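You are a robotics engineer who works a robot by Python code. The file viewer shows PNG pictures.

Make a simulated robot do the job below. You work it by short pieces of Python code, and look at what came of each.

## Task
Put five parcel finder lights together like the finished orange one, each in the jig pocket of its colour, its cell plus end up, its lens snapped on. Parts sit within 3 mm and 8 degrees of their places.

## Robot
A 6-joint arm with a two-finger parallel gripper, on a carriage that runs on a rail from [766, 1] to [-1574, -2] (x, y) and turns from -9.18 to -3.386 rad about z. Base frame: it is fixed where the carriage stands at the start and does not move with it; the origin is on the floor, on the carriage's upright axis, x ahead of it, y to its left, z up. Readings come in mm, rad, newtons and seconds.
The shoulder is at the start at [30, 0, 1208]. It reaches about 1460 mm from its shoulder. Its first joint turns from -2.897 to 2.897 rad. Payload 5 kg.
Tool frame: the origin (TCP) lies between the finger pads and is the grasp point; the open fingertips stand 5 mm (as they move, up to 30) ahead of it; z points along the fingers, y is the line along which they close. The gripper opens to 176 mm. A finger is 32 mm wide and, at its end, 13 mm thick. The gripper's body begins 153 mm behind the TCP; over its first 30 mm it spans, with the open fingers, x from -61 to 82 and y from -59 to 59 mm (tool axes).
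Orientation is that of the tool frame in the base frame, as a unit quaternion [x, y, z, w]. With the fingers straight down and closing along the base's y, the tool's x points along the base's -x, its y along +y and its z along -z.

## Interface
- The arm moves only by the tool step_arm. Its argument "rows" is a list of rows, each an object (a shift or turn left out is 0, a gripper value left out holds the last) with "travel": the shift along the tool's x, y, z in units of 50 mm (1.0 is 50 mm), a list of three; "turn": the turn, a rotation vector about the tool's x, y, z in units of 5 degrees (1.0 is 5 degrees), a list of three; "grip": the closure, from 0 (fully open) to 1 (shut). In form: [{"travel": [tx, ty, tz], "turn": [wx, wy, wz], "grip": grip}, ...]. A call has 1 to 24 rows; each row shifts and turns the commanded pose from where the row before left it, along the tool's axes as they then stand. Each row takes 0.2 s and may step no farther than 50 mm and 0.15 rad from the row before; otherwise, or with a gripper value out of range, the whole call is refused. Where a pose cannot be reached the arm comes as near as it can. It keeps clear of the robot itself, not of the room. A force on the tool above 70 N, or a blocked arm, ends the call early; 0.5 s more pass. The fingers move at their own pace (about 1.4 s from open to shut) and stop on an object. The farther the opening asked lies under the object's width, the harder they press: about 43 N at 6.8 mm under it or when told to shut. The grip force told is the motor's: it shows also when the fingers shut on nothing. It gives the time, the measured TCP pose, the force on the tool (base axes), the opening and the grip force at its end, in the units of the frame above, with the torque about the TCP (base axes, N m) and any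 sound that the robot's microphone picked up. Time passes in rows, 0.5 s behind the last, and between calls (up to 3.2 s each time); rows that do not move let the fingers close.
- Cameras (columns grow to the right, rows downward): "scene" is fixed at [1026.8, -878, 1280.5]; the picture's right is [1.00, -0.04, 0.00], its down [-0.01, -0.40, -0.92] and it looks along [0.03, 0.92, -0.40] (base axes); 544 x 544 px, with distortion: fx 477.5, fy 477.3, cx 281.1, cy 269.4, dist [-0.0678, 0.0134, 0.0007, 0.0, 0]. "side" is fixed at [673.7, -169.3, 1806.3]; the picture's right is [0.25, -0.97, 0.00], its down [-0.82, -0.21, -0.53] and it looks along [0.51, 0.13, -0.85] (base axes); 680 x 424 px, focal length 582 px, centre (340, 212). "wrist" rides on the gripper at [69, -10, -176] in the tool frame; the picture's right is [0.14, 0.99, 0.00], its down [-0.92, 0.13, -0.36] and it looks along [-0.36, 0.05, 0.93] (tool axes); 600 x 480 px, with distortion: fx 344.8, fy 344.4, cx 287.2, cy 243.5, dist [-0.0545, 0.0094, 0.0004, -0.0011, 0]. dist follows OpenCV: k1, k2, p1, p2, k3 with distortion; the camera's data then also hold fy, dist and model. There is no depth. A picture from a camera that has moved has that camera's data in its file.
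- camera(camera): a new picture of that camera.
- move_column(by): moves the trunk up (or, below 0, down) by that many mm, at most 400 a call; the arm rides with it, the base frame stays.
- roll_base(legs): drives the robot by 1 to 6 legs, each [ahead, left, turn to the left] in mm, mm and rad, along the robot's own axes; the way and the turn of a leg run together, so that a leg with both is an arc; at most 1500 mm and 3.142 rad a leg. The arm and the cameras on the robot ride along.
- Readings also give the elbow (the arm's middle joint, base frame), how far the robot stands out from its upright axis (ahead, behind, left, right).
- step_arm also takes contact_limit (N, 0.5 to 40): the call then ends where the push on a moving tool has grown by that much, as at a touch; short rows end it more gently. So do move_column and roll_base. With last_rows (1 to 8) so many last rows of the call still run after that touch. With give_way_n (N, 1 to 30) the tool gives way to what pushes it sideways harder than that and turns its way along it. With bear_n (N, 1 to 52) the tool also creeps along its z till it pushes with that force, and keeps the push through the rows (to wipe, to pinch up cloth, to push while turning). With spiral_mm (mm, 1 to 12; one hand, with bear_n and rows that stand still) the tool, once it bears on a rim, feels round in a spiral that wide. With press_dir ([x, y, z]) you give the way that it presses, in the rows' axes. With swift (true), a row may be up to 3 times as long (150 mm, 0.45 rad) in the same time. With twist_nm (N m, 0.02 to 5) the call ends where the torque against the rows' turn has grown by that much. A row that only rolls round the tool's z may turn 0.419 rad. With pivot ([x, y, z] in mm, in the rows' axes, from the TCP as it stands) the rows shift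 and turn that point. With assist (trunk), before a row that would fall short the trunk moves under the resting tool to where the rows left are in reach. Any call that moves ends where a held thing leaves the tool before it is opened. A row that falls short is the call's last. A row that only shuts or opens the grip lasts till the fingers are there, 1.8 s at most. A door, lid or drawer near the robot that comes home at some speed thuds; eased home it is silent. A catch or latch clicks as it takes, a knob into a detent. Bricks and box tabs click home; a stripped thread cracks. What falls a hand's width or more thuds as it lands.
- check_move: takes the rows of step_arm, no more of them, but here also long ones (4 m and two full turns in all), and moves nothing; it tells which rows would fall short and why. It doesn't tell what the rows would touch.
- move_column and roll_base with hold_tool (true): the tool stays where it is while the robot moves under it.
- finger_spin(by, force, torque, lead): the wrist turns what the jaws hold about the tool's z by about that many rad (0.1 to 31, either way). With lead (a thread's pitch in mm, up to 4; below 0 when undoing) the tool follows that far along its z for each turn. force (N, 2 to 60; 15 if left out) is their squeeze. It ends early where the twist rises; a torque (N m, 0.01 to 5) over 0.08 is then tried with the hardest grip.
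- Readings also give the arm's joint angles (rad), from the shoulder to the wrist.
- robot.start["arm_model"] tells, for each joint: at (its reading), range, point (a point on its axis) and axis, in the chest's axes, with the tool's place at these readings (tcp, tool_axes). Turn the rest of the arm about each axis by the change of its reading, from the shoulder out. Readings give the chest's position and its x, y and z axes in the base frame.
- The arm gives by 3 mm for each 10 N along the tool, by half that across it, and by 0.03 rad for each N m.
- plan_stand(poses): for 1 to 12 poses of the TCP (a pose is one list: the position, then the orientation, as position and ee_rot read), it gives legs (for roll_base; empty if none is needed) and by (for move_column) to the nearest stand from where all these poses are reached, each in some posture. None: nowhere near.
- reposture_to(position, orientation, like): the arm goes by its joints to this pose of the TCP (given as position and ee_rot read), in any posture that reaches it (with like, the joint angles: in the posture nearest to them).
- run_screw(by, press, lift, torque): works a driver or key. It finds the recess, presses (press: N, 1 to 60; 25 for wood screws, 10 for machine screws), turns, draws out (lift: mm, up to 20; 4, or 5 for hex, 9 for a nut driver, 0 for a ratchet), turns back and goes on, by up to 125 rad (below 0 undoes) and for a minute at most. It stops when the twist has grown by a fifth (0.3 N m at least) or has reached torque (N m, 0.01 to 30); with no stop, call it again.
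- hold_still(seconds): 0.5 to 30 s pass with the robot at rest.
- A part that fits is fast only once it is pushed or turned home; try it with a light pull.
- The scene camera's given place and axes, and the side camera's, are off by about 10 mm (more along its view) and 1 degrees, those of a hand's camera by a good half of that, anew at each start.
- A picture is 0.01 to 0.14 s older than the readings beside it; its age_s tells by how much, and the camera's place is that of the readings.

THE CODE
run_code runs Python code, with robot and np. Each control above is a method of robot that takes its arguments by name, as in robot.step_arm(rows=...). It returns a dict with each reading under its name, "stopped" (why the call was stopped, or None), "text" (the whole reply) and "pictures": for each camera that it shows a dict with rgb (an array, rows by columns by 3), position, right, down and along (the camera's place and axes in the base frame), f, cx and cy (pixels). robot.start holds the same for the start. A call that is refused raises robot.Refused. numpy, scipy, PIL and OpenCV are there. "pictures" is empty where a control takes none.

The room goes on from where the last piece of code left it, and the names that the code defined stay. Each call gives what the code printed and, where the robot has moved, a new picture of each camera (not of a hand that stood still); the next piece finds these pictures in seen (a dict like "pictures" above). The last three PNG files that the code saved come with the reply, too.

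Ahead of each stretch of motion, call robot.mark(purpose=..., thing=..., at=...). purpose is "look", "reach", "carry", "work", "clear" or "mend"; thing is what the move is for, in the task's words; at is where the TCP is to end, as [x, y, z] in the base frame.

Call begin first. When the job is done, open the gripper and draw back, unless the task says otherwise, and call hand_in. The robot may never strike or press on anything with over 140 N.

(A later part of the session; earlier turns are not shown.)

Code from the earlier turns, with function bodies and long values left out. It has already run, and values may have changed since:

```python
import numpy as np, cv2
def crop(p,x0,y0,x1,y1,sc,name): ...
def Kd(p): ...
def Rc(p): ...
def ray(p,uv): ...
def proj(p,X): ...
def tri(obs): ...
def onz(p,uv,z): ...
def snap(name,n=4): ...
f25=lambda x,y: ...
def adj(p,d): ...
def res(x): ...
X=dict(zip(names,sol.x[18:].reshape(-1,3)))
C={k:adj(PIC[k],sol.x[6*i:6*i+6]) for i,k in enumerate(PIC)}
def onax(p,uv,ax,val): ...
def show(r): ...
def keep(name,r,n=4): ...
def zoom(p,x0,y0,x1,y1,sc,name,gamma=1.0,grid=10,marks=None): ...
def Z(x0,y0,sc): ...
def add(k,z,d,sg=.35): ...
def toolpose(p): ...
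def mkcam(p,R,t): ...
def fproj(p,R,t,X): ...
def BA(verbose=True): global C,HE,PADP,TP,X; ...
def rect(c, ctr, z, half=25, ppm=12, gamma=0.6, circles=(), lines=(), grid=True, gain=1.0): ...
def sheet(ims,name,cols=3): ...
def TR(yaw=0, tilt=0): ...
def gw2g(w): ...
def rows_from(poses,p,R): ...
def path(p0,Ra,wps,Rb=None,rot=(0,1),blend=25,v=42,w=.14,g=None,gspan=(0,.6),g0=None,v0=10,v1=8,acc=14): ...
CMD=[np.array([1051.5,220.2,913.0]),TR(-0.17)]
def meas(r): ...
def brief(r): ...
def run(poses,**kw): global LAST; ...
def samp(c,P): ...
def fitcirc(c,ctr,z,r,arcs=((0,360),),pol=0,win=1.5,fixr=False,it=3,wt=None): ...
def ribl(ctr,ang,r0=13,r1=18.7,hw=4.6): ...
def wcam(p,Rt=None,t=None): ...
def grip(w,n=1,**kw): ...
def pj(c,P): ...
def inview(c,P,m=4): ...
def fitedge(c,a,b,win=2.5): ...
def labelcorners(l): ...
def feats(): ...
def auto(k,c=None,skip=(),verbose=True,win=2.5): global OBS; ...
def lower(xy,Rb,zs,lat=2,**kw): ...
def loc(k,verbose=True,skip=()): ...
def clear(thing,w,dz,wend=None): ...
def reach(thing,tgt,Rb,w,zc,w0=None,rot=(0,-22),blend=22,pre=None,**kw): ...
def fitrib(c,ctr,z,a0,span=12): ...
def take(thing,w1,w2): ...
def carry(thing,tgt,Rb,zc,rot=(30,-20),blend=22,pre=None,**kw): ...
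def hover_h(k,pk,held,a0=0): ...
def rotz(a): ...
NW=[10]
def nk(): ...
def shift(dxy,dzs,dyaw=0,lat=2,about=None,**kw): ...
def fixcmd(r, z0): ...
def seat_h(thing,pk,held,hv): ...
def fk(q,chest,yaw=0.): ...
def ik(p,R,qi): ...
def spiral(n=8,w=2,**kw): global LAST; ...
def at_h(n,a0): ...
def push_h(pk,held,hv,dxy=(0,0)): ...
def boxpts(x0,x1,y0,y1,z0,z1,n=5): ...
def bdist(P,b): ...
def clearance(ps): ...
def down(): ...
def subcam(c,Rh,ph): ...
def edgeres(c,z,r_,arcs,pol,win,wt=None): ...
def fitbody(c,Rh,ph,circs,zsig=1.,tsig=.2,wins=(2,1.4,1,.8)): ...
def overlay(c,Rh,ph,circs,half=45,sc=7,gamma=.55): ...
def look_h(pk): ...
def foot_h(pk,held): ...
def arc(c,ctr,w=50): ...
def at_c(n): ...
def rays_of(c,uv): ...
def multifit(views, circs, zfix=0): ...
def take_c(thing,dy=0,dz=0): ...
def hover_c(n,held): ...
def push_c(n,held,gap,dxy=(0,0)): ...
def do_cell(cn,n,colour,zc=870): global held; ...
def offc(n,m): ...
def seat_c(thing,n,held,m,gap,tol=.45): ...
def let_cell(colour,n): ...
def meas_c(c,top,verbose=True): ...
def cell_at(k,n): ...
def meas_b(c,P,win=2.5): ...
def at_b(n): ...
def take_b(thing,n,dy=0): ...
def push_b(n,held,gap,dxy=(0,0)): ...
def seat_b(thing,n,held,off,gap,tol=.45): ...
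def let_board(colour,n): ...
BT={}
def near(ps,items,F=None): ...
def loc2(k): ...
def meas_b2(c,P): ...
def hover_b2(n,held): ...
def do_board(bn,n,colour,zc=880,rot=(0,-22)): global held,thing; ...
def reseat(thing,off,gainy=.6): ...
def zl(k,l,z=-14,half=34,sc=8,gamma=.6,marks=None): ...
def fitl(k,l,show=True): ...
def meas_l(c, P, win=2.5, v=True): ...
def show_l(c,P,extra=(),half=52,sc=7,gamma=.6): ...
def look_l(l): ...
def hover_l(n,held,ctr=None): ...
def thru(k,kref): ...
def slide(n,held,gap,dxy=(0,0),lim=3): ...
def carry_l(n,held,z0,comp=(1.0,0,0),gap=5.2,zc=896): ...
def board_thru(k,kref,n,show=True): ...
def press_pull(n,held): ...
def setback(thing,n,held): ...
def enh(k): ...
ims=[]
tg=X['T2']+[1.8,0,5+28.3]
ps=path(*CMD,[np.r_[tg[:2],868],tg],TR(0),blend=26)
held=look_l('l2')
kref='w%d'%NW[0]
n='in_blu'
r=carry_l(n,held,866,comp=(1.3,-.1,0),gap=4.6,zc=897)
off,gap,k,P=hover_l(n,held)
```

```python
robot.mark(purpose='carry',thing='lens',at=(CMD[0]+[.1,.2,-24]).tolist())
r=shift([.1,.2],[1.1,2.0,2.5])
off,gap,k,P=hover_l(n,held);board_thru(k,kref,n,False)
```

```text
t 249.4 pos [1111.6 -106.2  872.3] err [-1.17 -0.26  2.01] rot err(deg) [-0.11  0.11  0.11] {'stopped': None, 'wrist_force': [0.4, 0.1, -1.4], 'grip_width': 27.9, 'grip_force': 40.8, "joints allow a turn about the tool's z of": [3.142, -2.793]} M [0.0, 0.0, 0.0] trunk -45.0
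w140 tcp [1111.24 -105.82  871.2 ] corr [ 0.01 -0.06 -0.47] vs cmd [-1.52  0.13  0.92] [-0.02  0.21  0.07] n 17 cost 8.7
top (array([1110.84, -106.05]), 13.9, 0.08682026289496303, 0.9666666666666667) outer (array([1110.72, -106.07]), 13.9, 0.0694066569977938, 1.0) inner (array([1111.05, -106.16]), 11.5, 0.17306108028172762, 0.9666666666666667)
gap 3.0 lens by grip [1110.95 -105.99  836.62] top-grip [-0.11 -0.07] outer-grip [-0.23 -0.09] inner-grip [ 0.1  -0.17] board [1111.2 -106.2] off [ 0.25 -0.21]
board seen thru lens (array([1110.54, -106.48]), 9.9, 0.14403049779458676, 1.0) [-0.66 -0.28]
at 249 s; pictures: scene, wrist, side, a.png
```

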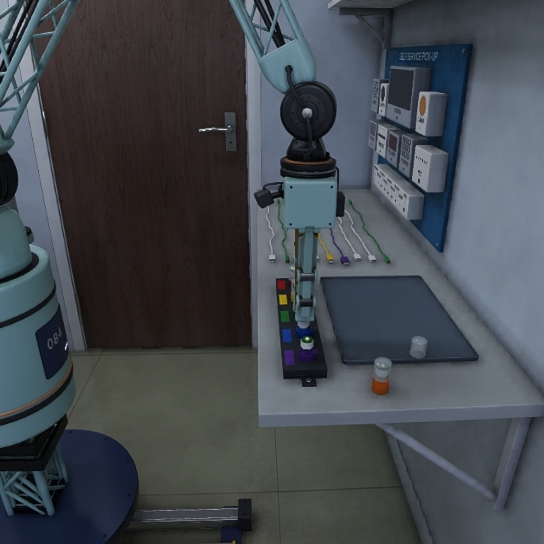

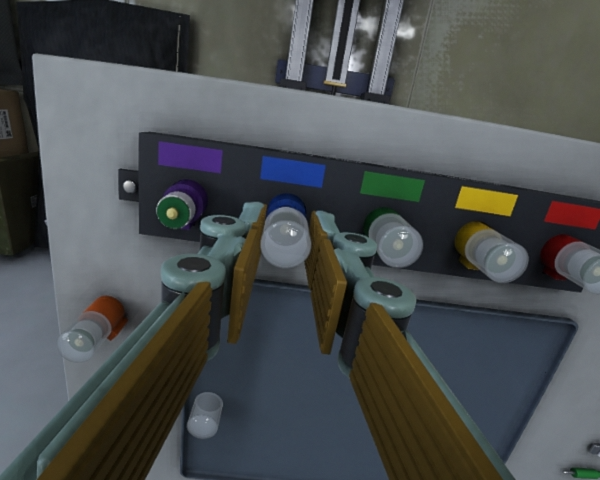

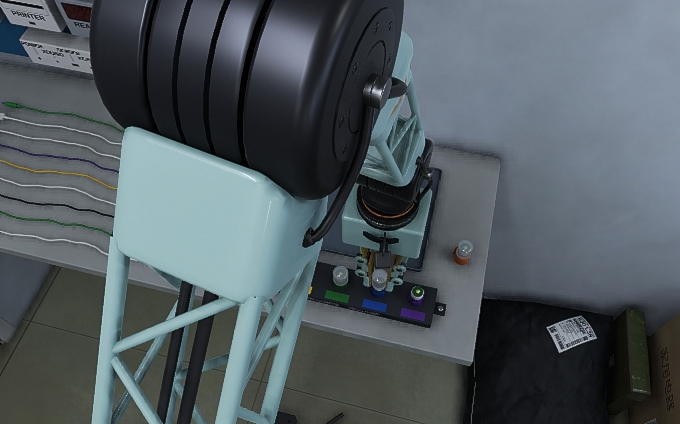

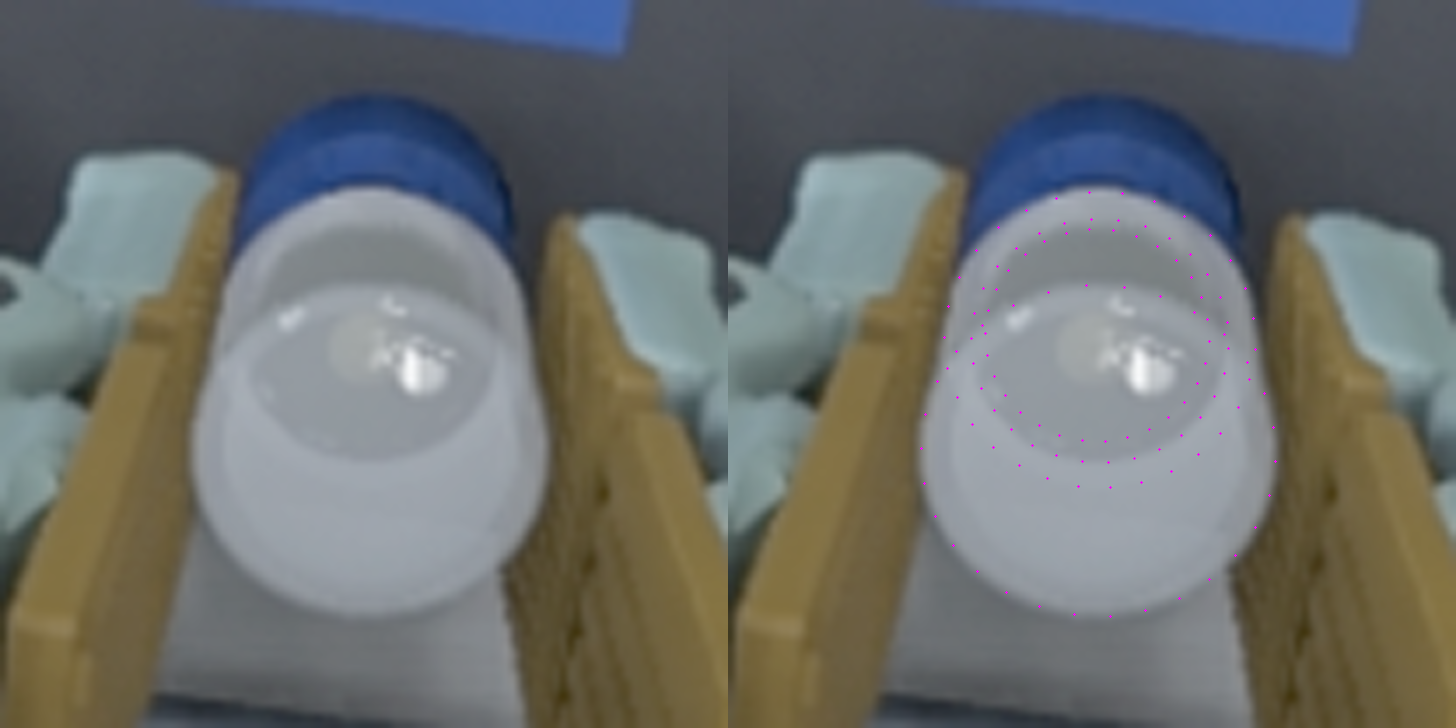

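```python
off,gap,k,P=slide(n,held,gap,(0,0))
```

```text
t 253.0 pos [1112.1 -106.   849.5] err [-0.67 -0.06  4.63] rot err(deg) [-0.11  0.11  0.11] {'stopped': "stopped in row 16: the force on the tool changed by as much as was asked; the commanded pose now lies on the row's line, as far along as the tool got", 'wrist_force': [1.1, 0.0, -0.7], 'grip_width': 27.9, 'grip_force': 40.9, "joints allow a turn about the tool's z of": [3.142, -2.793], 'heard': 'snap', 'stopped in row 16': "the force on the tool changed by as much as was asked; the commanded pose now lies on the row's line, as far along as the tool got"} M [0.07, 0.01, 0.03] trunk -45.0
time: 253.0
position: [1112.1, -106.0, 849.5]
ee_rot: [-0.001, 1.0, -0.001, -0.001]
wrist_force: [1.1, 0.0, -0.7]
moment: [0.07, 0.01, 0.03]
grip_width: 27.9
grip_force: 40.9
joint angles: [0.164, 0.59, 0.0, 2.128, -0.003, 0.424, -0.168]
elbow: [879.9, -69.5, 1593.9]
joints allow a turn about the to
w141 tcp [1111.37 -105.54  848.75] corr [ 0.43 -0.03 -0.54] vs cmd [-1.39  0.4   3.88] [0.01 0.16 0.09] n 16 cost 6.6
top (array([1111.08, -105.71]), 13.9, 0.11535179439489696, 0.95) outer (array([1110.84, -105.79]), 13.9, 0.04559935341119736, 1.0) inner (array([1110.95, -105.77]), 11.5, 0.07785697009107295, 0.8166666666666667)
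gap -19.4 lens by grip [1111.11 -105.69  814.16] top-grip [-0.03 -0.02] outer-grip [-0.27 -0.1 ] inner-grip [-0.16 -0.08] board [1111.2 -106.2] off [ 0.09 -0.51]
at 253 s; pictures: scene, wrist, side, a.png
```

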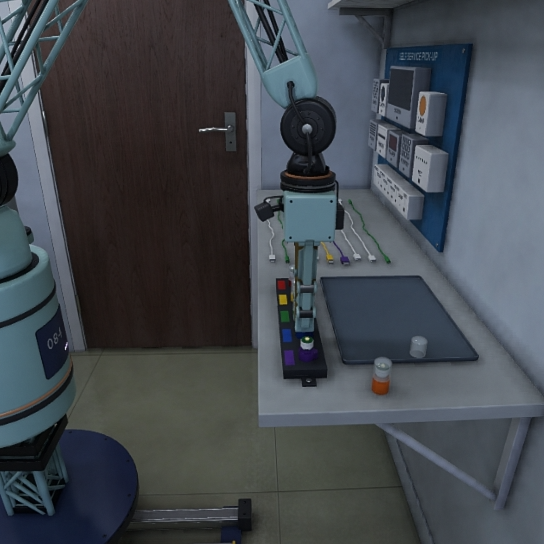

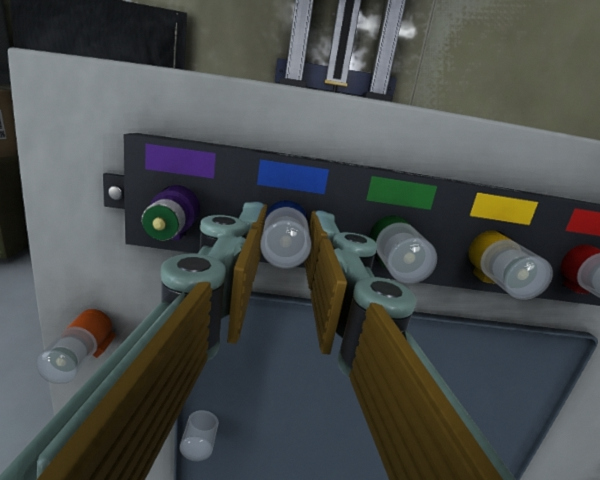

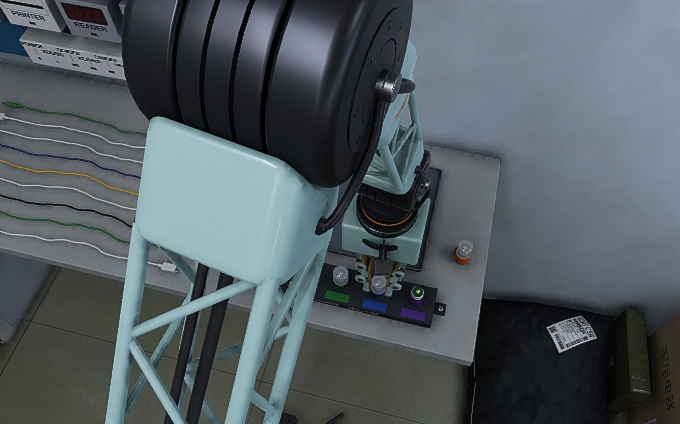

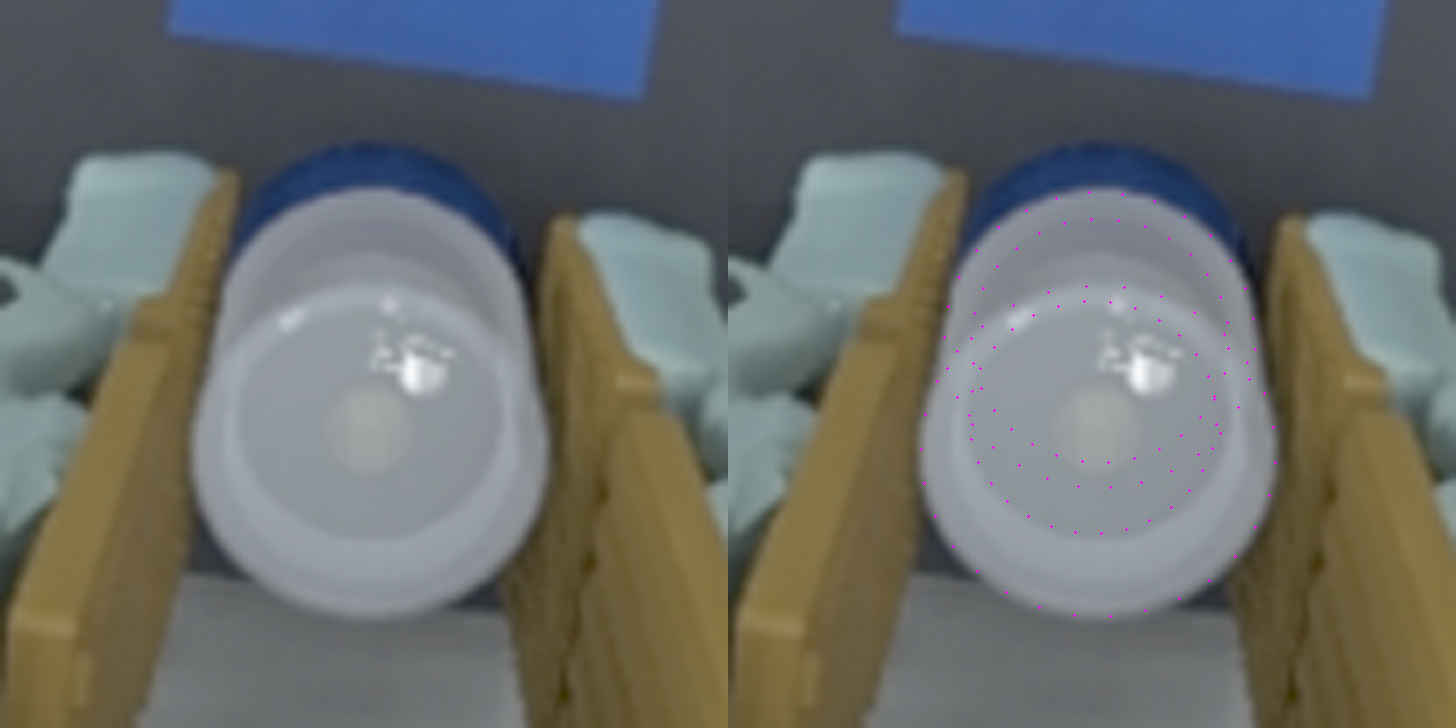

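```python
P0,P=press_pull(n,held)
```

```text
t 254.6 pos [1112.6 -106.5  849. ] err [-0.17 -0.56  8.05] rot err(deg) [0.11 0.23 0.11] {'stopped': "stopped in row 5: the force on the tool changed by as much as was asked; the commanded pose now lies on the row's line, as far along as the tool got", 'wrist_force': [-0.1, -0.6, 1.3], 'grip_width': 27.9, 'grip_force': 40.9, "joints allow a turn about the tool's z of": [3.142, -2.793], 'stopped in row 5': "the force on the tool changed by as much as was asked; the commanded pose now lies on the row's line, as far along as the tool got"} M [0.01, 0.02, 0.03] trunk -45.0
None
w142 tcp [1111.93 -106.06  848.29] corr [-0.15 -0.11  0.29] vs cmd [-0.83 -0.12  7.34] [0.18 0.34 0.08] n 16 cost 5.1
top (array([1111.63, -106.18]), 13.9, 0.09101419471268457, 0.9666666666666667) outer (array([1111.3 , -106.22]), 13.9, 0.04961010229683005, 1.0) inner (array([1111.4 , -106.24]), 11.5, 0.10683838255581968, 0.7333333333333333)
gap -19.9 lens by grip [1111.56 -106.11  813.71] top-grip [ 0.07 -0.07] outer-grip [-0.26 -0.11] inner-grip [-0.16 -0.13] board [1111.2 -106.2] off [-0.36 -0.09]
t 255.2 pos [1112.5 -106.8  850.6] err [-0.27 -0.86 -0.35] rot err(deg) [-0.   -0.34  0.11] {'stopped': None, 'wrist_force': [-0.7, 0.1, -0.1], 'grip_width': 27.9, 'grip_force': 41.3, "joints allow a turn about the tool's z of": [3.142, -2.793]} M [-0.01, 0.02, 0.01] trunk -45.0
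None
w143 tcp [1111.64 -105.93  850.82] corr [0.31 0.6  0.2 ] vs cmd [-1.13  0.02 -0.13] [ 0.1  -0.25  0.07] n 16 cost 3.8
top (array([1111.39, -106.11]), 13.9, 0.07199032978243913, 0.9833333333333333) outer (array([1111.34, -106.14]), 13.9, 0.04608532193028658, 1.0) inner (array([1111.46, -106.12]), 11.5, 0.08476049973047317, 0.7833333333333333)
gap -17.4 lens by grip [1111.63 -106.02  816.23] top-grip [-0.23 -0.09] outer-grip [-0.29 -0.11] inner-grip [-0.16 -0.1 ] board [1111.2 -106.2] off [-0.43 -0.18]
rose 2.525660942317586
at 255 s; pictures: scene, wrist, side, a.png
```

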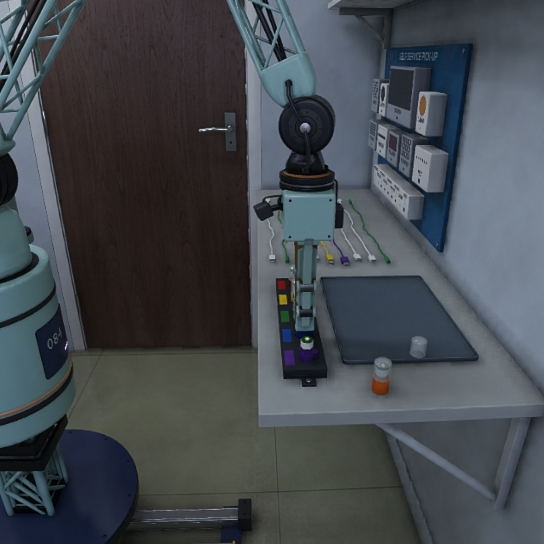

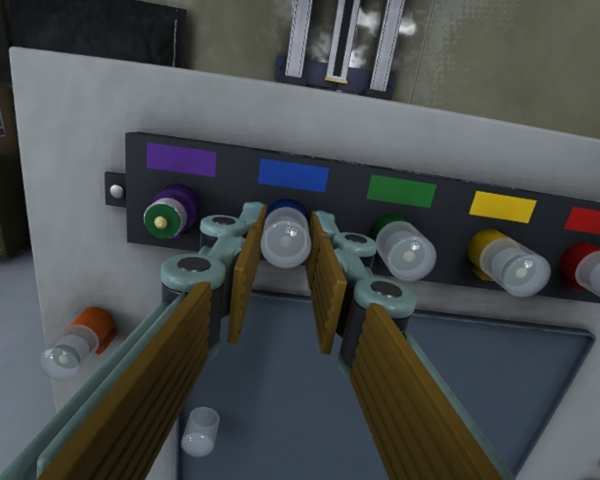

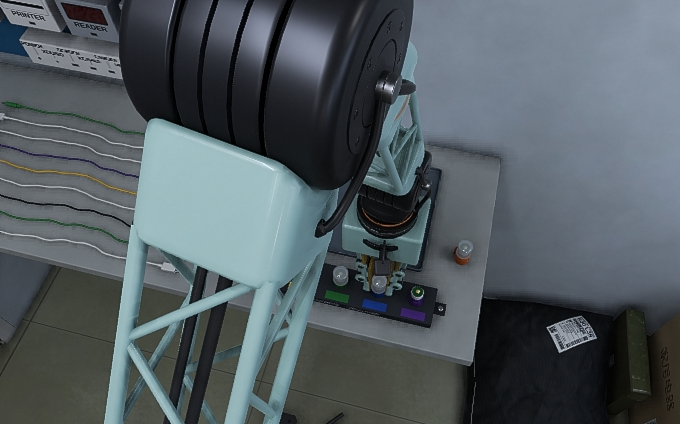

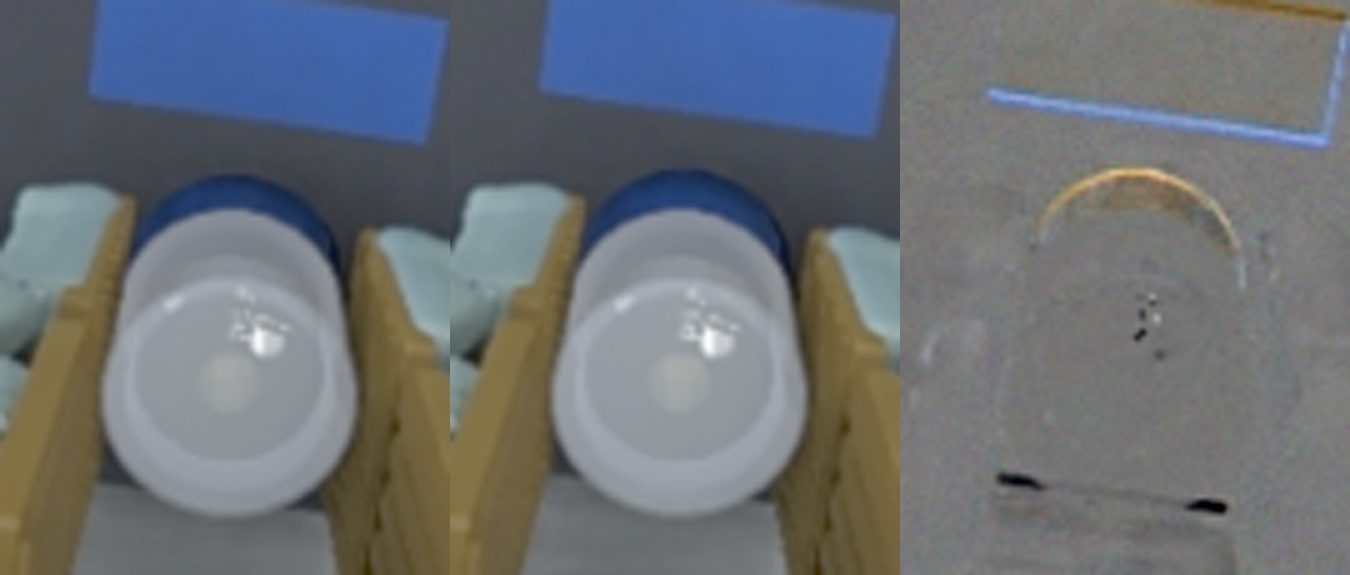

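```python
r,P=setback('blue light',n,held)
assert r['stopped'] and P[2]<815
r=clear('lens',38,33)
tg=np.r_[X['T3'][:2]+[1.6,0],822.3]
ps=path(*CMD,[np.r_[tg[:2],870],tg],TR(0),blend=26);print(clearance(ps),near(ps,{'or':(X['or'],14,842),'pur':(BT['in_pur'],14,839)}))
r=reach('lens',tg,TR(0),38,870,blend=26)
h=look_l('l3')
```

```text
t 256.5 pos [1111.9 -105.7  849.6] err [-0.87  0.24  5.05] rot err(deg) [-0.   -0.34  0.11] {'stopped': "stopped in row 4: the force on the tool changed by as much as was asked; the commanded pose now lies on the row's line, as far along as the tool got", 'wrist_force': [-0.2, -0.6, -0.7], 'grip_width': 27.9, 'grip_force': 41.1, "joints allow a turn about the tool's z of": [3.142, -2.793], 'stopped in row 4': "the force on the tool changed by as much as was asked; the commanded pose now lies on the row's line, as far along as the tool got"} M [0.01, 0.03, -0.01] trunk -45.0
w144 tcp [1111.63 -105.14  848.62] corr [-0.11  0.25 -0.56] vs cmd [-1.13  0.81  4.07] [ 0.1  -0.24  0.07] n 16 cost 5.5
top (array([1111.4 , -105.27]), 13.9, 0.0855873187471694, 0.9666666666666667) outer (array([1111.32, -105.35]), 13.9, 0.0522695385652554, 1.0) inner (array([1111.45, -105.37]), 11.5, 0.08911810443308887, 0.8333333333333334)
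gap -19.6 lens by grip [1111.61 -105.24  814.03] top-grip [-0.21 -0.04] outer-grip [-0.3  -0.12] inner-grip [-0.16 -0.14] board [1111.2 -106.2] off [-0.41 -0.96]
t 258.2 pos [1111.6 -105.2  882.3] err [-1.17  0.74  0.69] rot err(deg) [-0.   -0.34  0.11] {'stopped': None, 'wrist_force': [-0.6, -0.5, 0.2], 'grip_width': 37.7, 'grip_force': 0.0, "joints allow a turn about the tool's z of": [3.142, -2.793]} M [-0.01, -0.02, 0.02] trunk -45.0
({'wall': 103, 'panel': 324, 'boxes': 330, 'hub': 456, 'shelf': 70}, np.float64(0.5)) {'or': 62, 'pur': 28}
10 every row is in reach
t 260.6 pos [1319.8 -150.6  822.7] err [0.  3.  0.4] rot err(deg) [-0.   -0.23  0.11] {'stopped': None, 'wrist_force': [0.1, -0.6, 0.4], 'grip_width': 37.7, 'grip_force': 0.0, "joints allow a turn about the tool's z of": [3.142, -2.793]} M [0.0, -0.03, 0.0] trunk -45.0
top (array([1318.15, -152.57]), 13.9, 0.07161420504575577, 0.9666666666666667) outer (array([1318.09, -152.66]), 13.9, 0.03302361223235284, 1.0) inner (array([1318.1 , -152.62]), 11.5, 0.07337376142181373, 1.0)
w145 lens [1318.12 -152.6   784.3 ] tcp [1319.82 -150.74  822.16] in hand [ 1.82 -1.94 37.85]
at 261 s; pictures: scene, wrist, side, a.png
```

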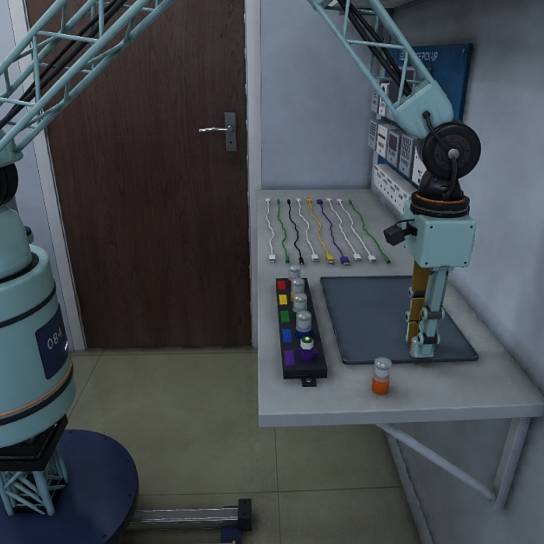

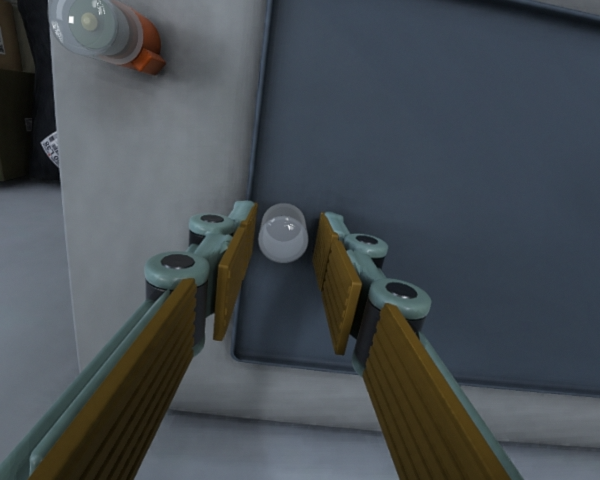

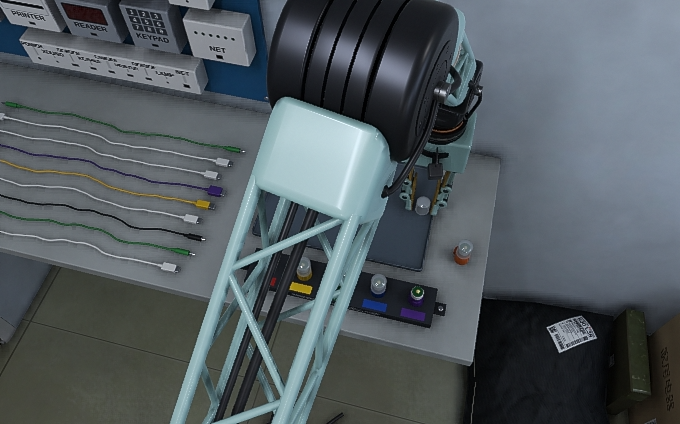

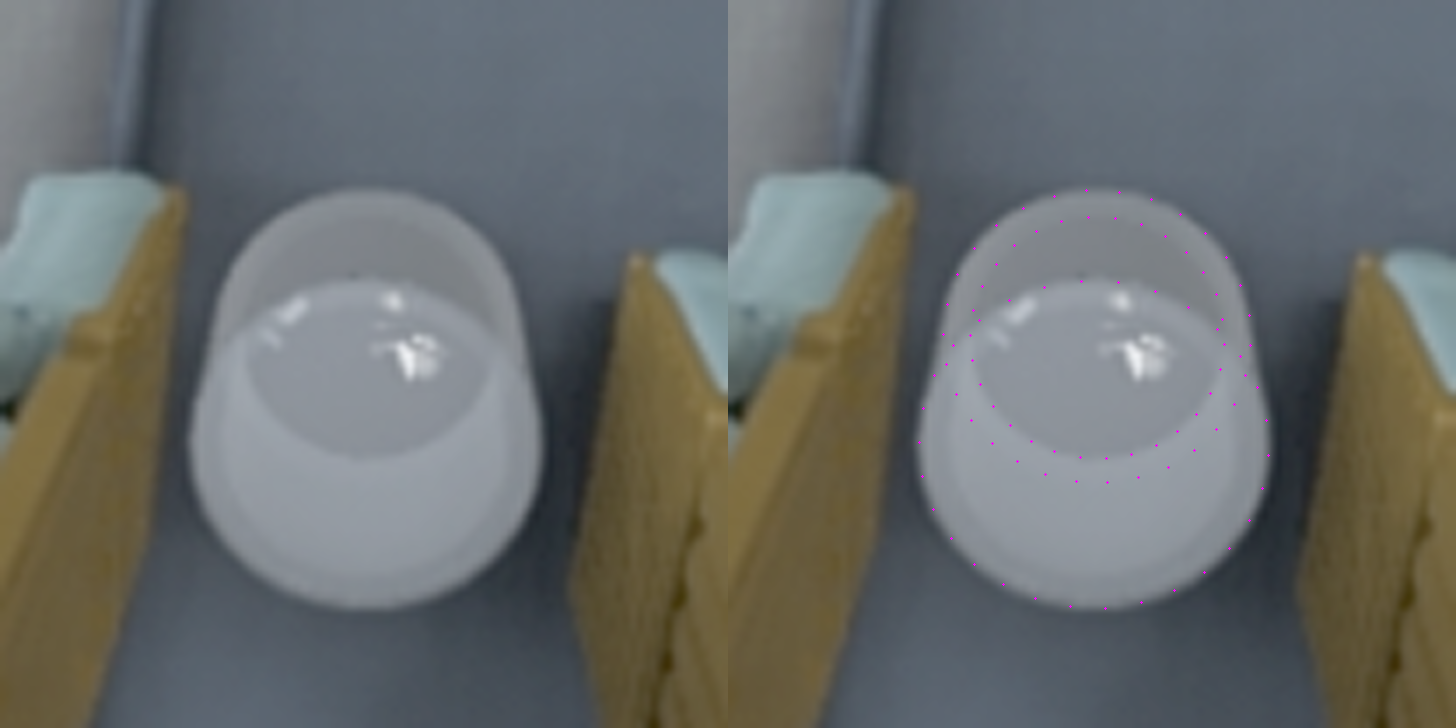

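```python
p1=CMD[0]+[0,-.8,0];robot.mark(purpose='reach',thing='lens',at=p1.tolist())
r=run([(p1,CMD[1],gw2g(33)),(p1,CMD[1],gw2g(28)),(p1,CMD[1],gw2g(20.5))])
held=look_l('l3');kref='w%d'%NW[0]
assert 26<r['grip_width']<29 and r['grip_force']>25
n='in_pur';r=carry_l(n,held,874,comp=(1.3,-.2,0),gap=4.6,zc=901)
off,gap,k,P=hover_l(n,held);board_thru(k,kref,n)
```

```text
t 262.3 pos [1319.7 -153.3  823.1] err [-0.1  1.1  0.8] rot err(deg) [-0.   -0.23  0.11] {'stopped': None, 'wrist_force': [1.4, 0.1, 1.0], 'mean force': [-0.06, -0.02, 0.01], 'grip_width': 27.2, 'grip_force': 41.2, "joints allow a turn about the tool's z of": [3.142, -2.793]} M [0.01, -0.01, 0.03] trunk -45.0
top (array([1318.3 , -152.66]), 13.9, 0.08684549230296845, 0.9833333333333333) outer (array([1318.03, -152.78]), 13.9, 0.024650965076114417, 1.0) inner (array([1318.18, -152.77]), 11.5, 0.06317221842636744, 1.0)
w146 lens [1318.24 -152.71  784.3 ] tcp [1319.47 -152.58  822.94] in hand [ 1.34 -0.22 38.63]
10 every row is in reach
t 264.8 pos [1112.5 -177.   876.1] err [-1.09  0.38 -0.73] rot err(deg) [ 0.11 -0.    0.11] {'stopped': None, 'wrist_force': [-0.2, -0.6, -0.2], 'grip_width': 27.2, 'grip_force': 41.2, "joints allow a turn about the tool's z of": [3.316, -2.618]} M [-0.04, 0.01, 0.0] trunk -45.0
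w147 tcp [1112.89 -177.56  875.77] corr [ 0.37 -0.44  0.05] vs cmd [-0.7  -0.18 -1.06] [0.03 0.02 0.1 ] n 13 cost 5.1
top (array([1111.42, -177.7 ]), 13.9, 0.15856549789742047, 0.9166666666666666) outer (array([1111.08, -177.78]), 13.9, 0.22390132498645254, 1.0) inner (array([1111.44, -177.82]), 11.5, 0.059225163762169686, 1.0)
gap 3.5 lens by grip [1111.54 -177.76  837.14] top-grip [-0.11  0.07] outer-grip [-0.46 -0.01] inner-grip [-0.09 -0.05] board [1110.95 -177.4 ] off [-0.59  0.36]
board seen thru lens (array([1110.42, -177.62]), 9.9, 0.09434679491650222, 1.0) [-0.53 -0.22]
at 265 s; pictures: scene, wrist, side, a.png, b.png
```

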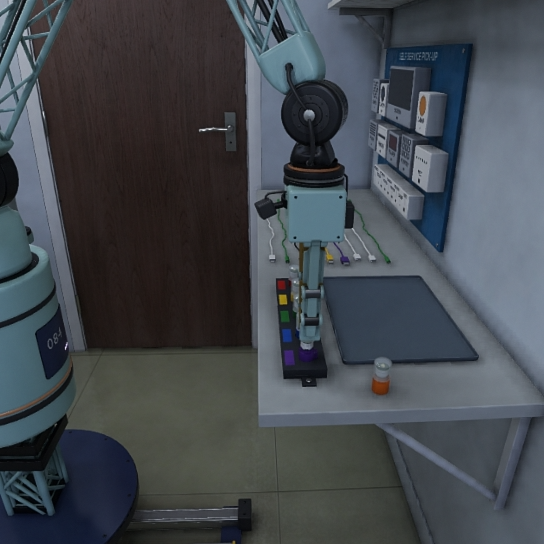

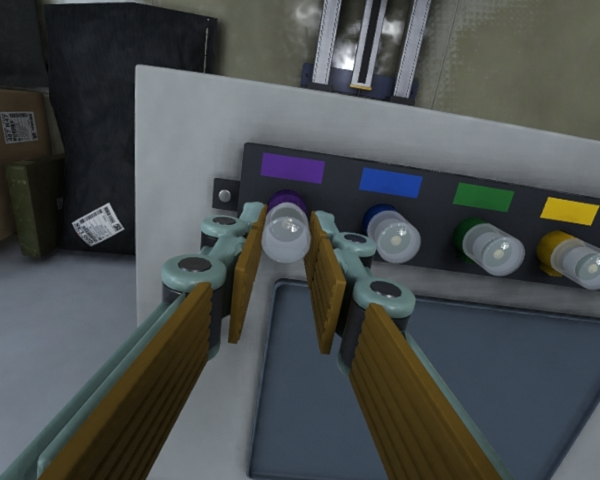

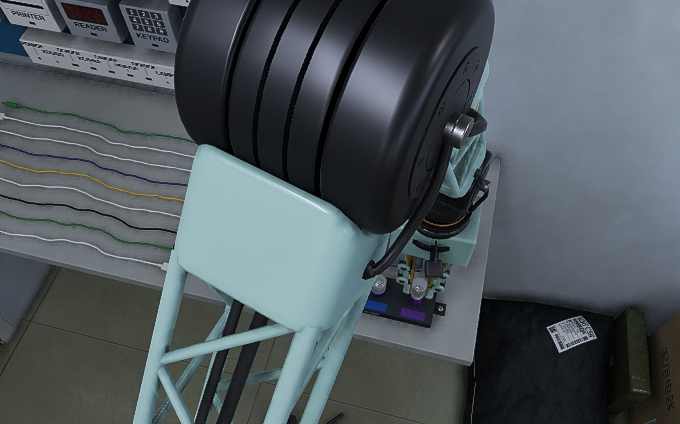

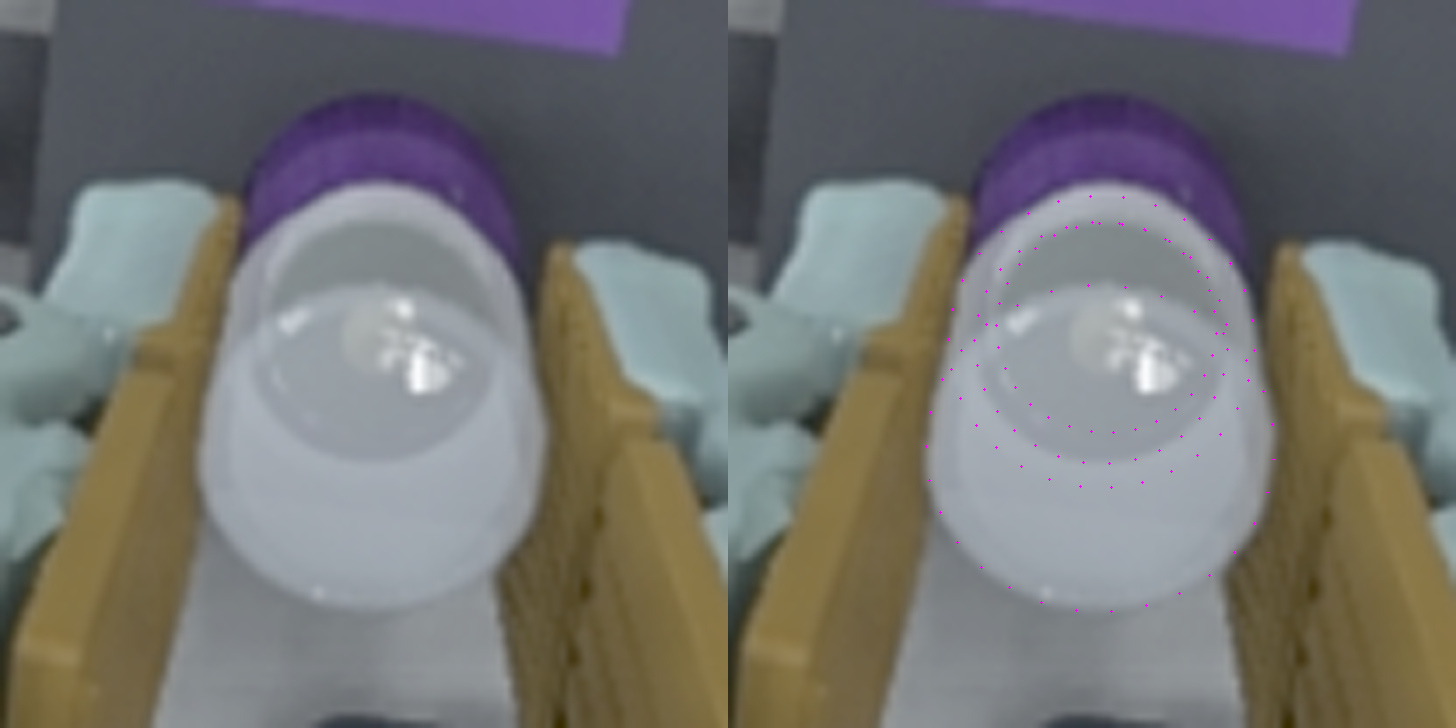

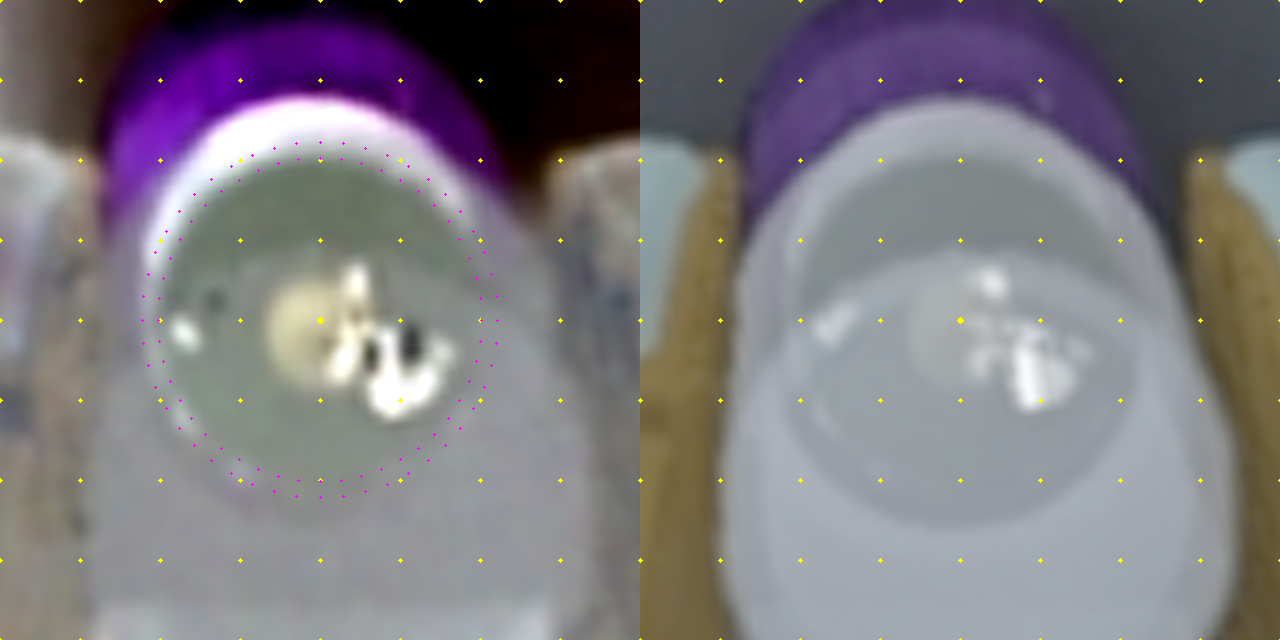

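```python
robot.mark(purpose='carry',thing='lens',at=(CMD[0]+[-.4,.1,-23.3]).tolist())
r=shift([-.4,.05],[.9,1.6,2.0])
off,gap,k,P=hover_l(n,held);board_thru(k,kref,n,False)
```

```text
t 265.4 pos [1113.3 -177.3  875. ] err [0.11 0.03 0.17] rot err(deg) [ 0.11 -0.    0.11] {'stopped': None, 'wrist_force': [0.4, 0.4, -0.5], 'grip_width': 27.2, 'grip_force': 40.2, "joints allow a turn about the tool's z of": [3.316, -2.618]} M [0.03, -0.02, 0.01] trunk -45.0
w148 tcp [1112.93 -177.59  874.51] corr [-0.18 -0.23 -0.2 ] vs cmd [-0.25 -0.26 -0.32] [0.05 0.01 0.09] n 13 cost 6.2
top (array([1111.48, -177.72]), 13.9, 0.1287334954299144, 0.9166666666666666) outer (array([1111.19, -177.82]), 13.9, 0.1810644041692102, 1.0) inner (array([1111.53, -177.84]), 11.5, 0.07623782449503214, 1.0)
gap 2.3 lens by grip [1111.59 -177.78  835.88] top-grip [-0.1   0.06] outer-grip [-0.4  -0.04] inner-grip [-0.06 -0.06] board [1110.95 -177.4 ] off [-0.64  0.38]
board seen thru lens (array([1110.43, -177.56]), 9.9, 0.12691639785863984, 1.0) [-0.52 -0.16]
at 265 s; pictures: scene, wrist, side, a.png
```

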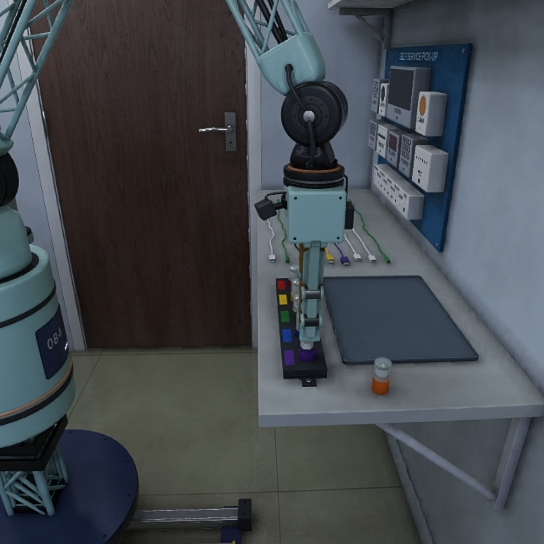

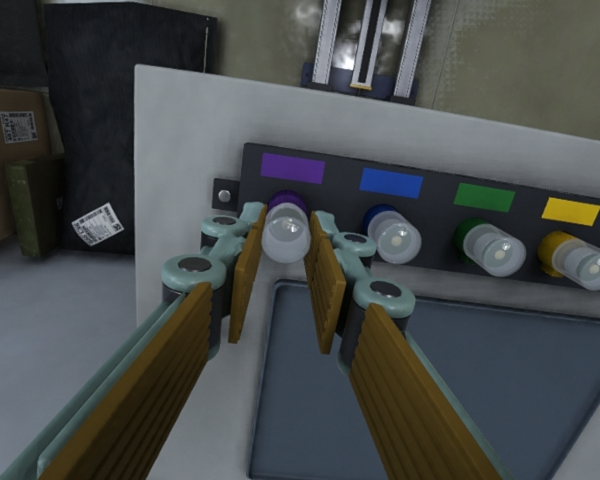

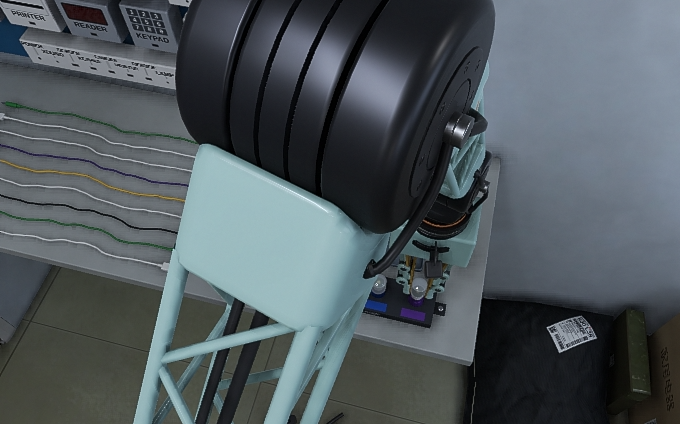

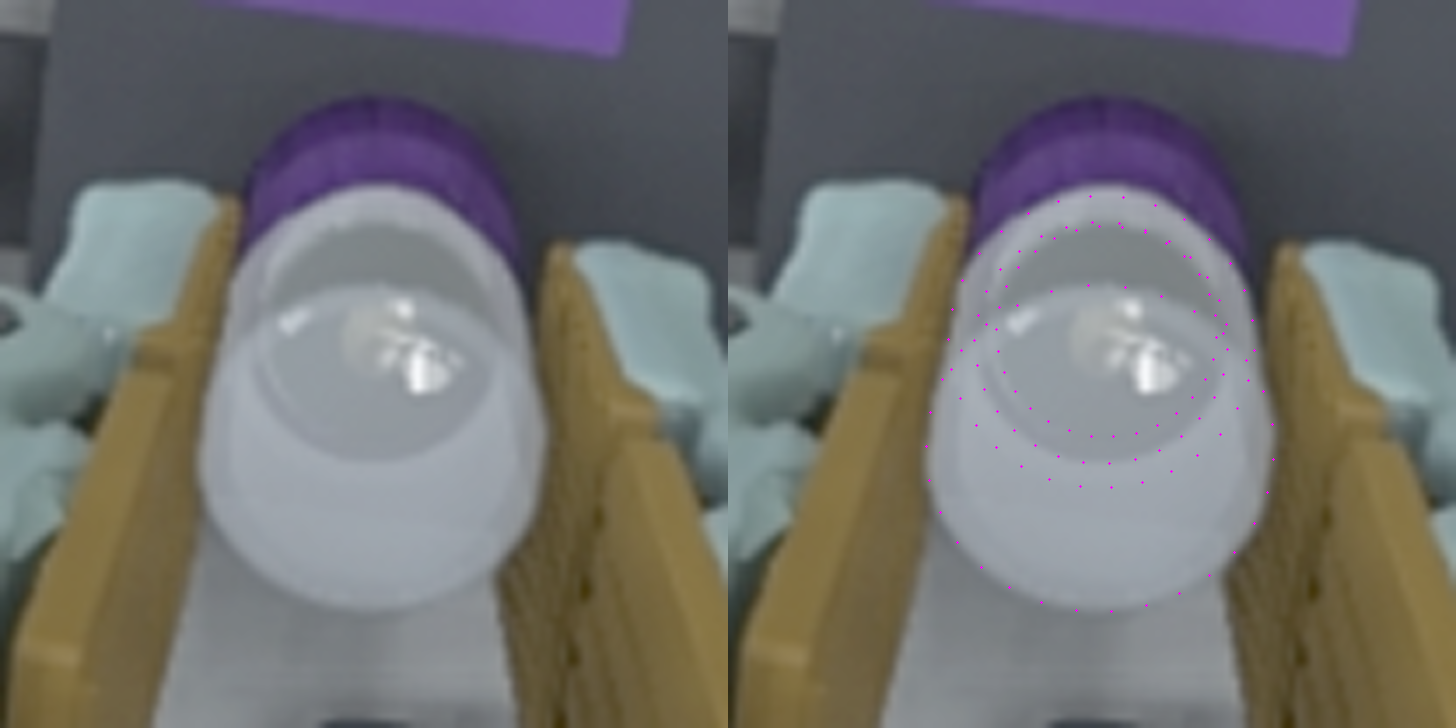

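```python
off,gap,k,P=slide(n,held,gap,(-.35,.15))
```

```text
t 268.4 pos [1113.2 -176.7  857.2] err [0.36 0.48 7.05] rot err(deg) [ 0.11 -0.    0.11] {'stopped': "stopped in row 12: the force on the tool changed by as much as was asked; the commanded pose now lies on the row's line, as far along as the tool got", 'wrist_force': [0.7, 0.7, 1.5], 'grip_width': 27.2, 'grip_force': 40.8, "joints allow a turn about the tool's z of": [3.316, -2.618], 'stopped in row 12': "the force on the tool changed by as much as was asked; the commanded pose now lies on the row's line, as far along as the tool got"} M [0.0, -0.01, -0.02] trunk -45.0
time: 268.4
position: [1113.2, -176.7, 857.2]
ee_rot: [-0.001, 1.0, 0.001, 0.0]
wrist_force: [0.7, 0.7, 1.5]
moment: [0.0, -0.01, -0.02]
grip_width: 27.2
grip_force: 40.8
joint angles: [0.274, 0.592, 0.0, 2.091, 0.0, 0.459, -0.279]
elbow: [873.1, -108.5, 1592.4]
joints allow a turn about the tool's 
w149 tcp [1111.92 -176.93  857.06] corr [-0.32 -0.92 -0.64] vs cmd [-0.92  0.25  6.91] [0.06 0.13 0.1 ] n 12 cost 6.0
top (array([1110.59, -177.04]), 13.9, 0.12841643912208678, 0.9333333333333333) outer (array([1110.24, -177.14]), 13.9, 0.03605171740580815, 1.0) inner (array([1110.52, -176.99]), 11.5, 0.13714463485744322, 0.9)
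gap -15.2 lens by grip [1110.5  -177.11  818.43] top-grip [0.1  0.07] outer-grip [-0.25 -0.03] inner-grip [0.02 0.12] board [1110.95 -177.4 ] off [ 0.45 -0.29]
at 268 s; pictures: scene, wrist, side, a.png
```

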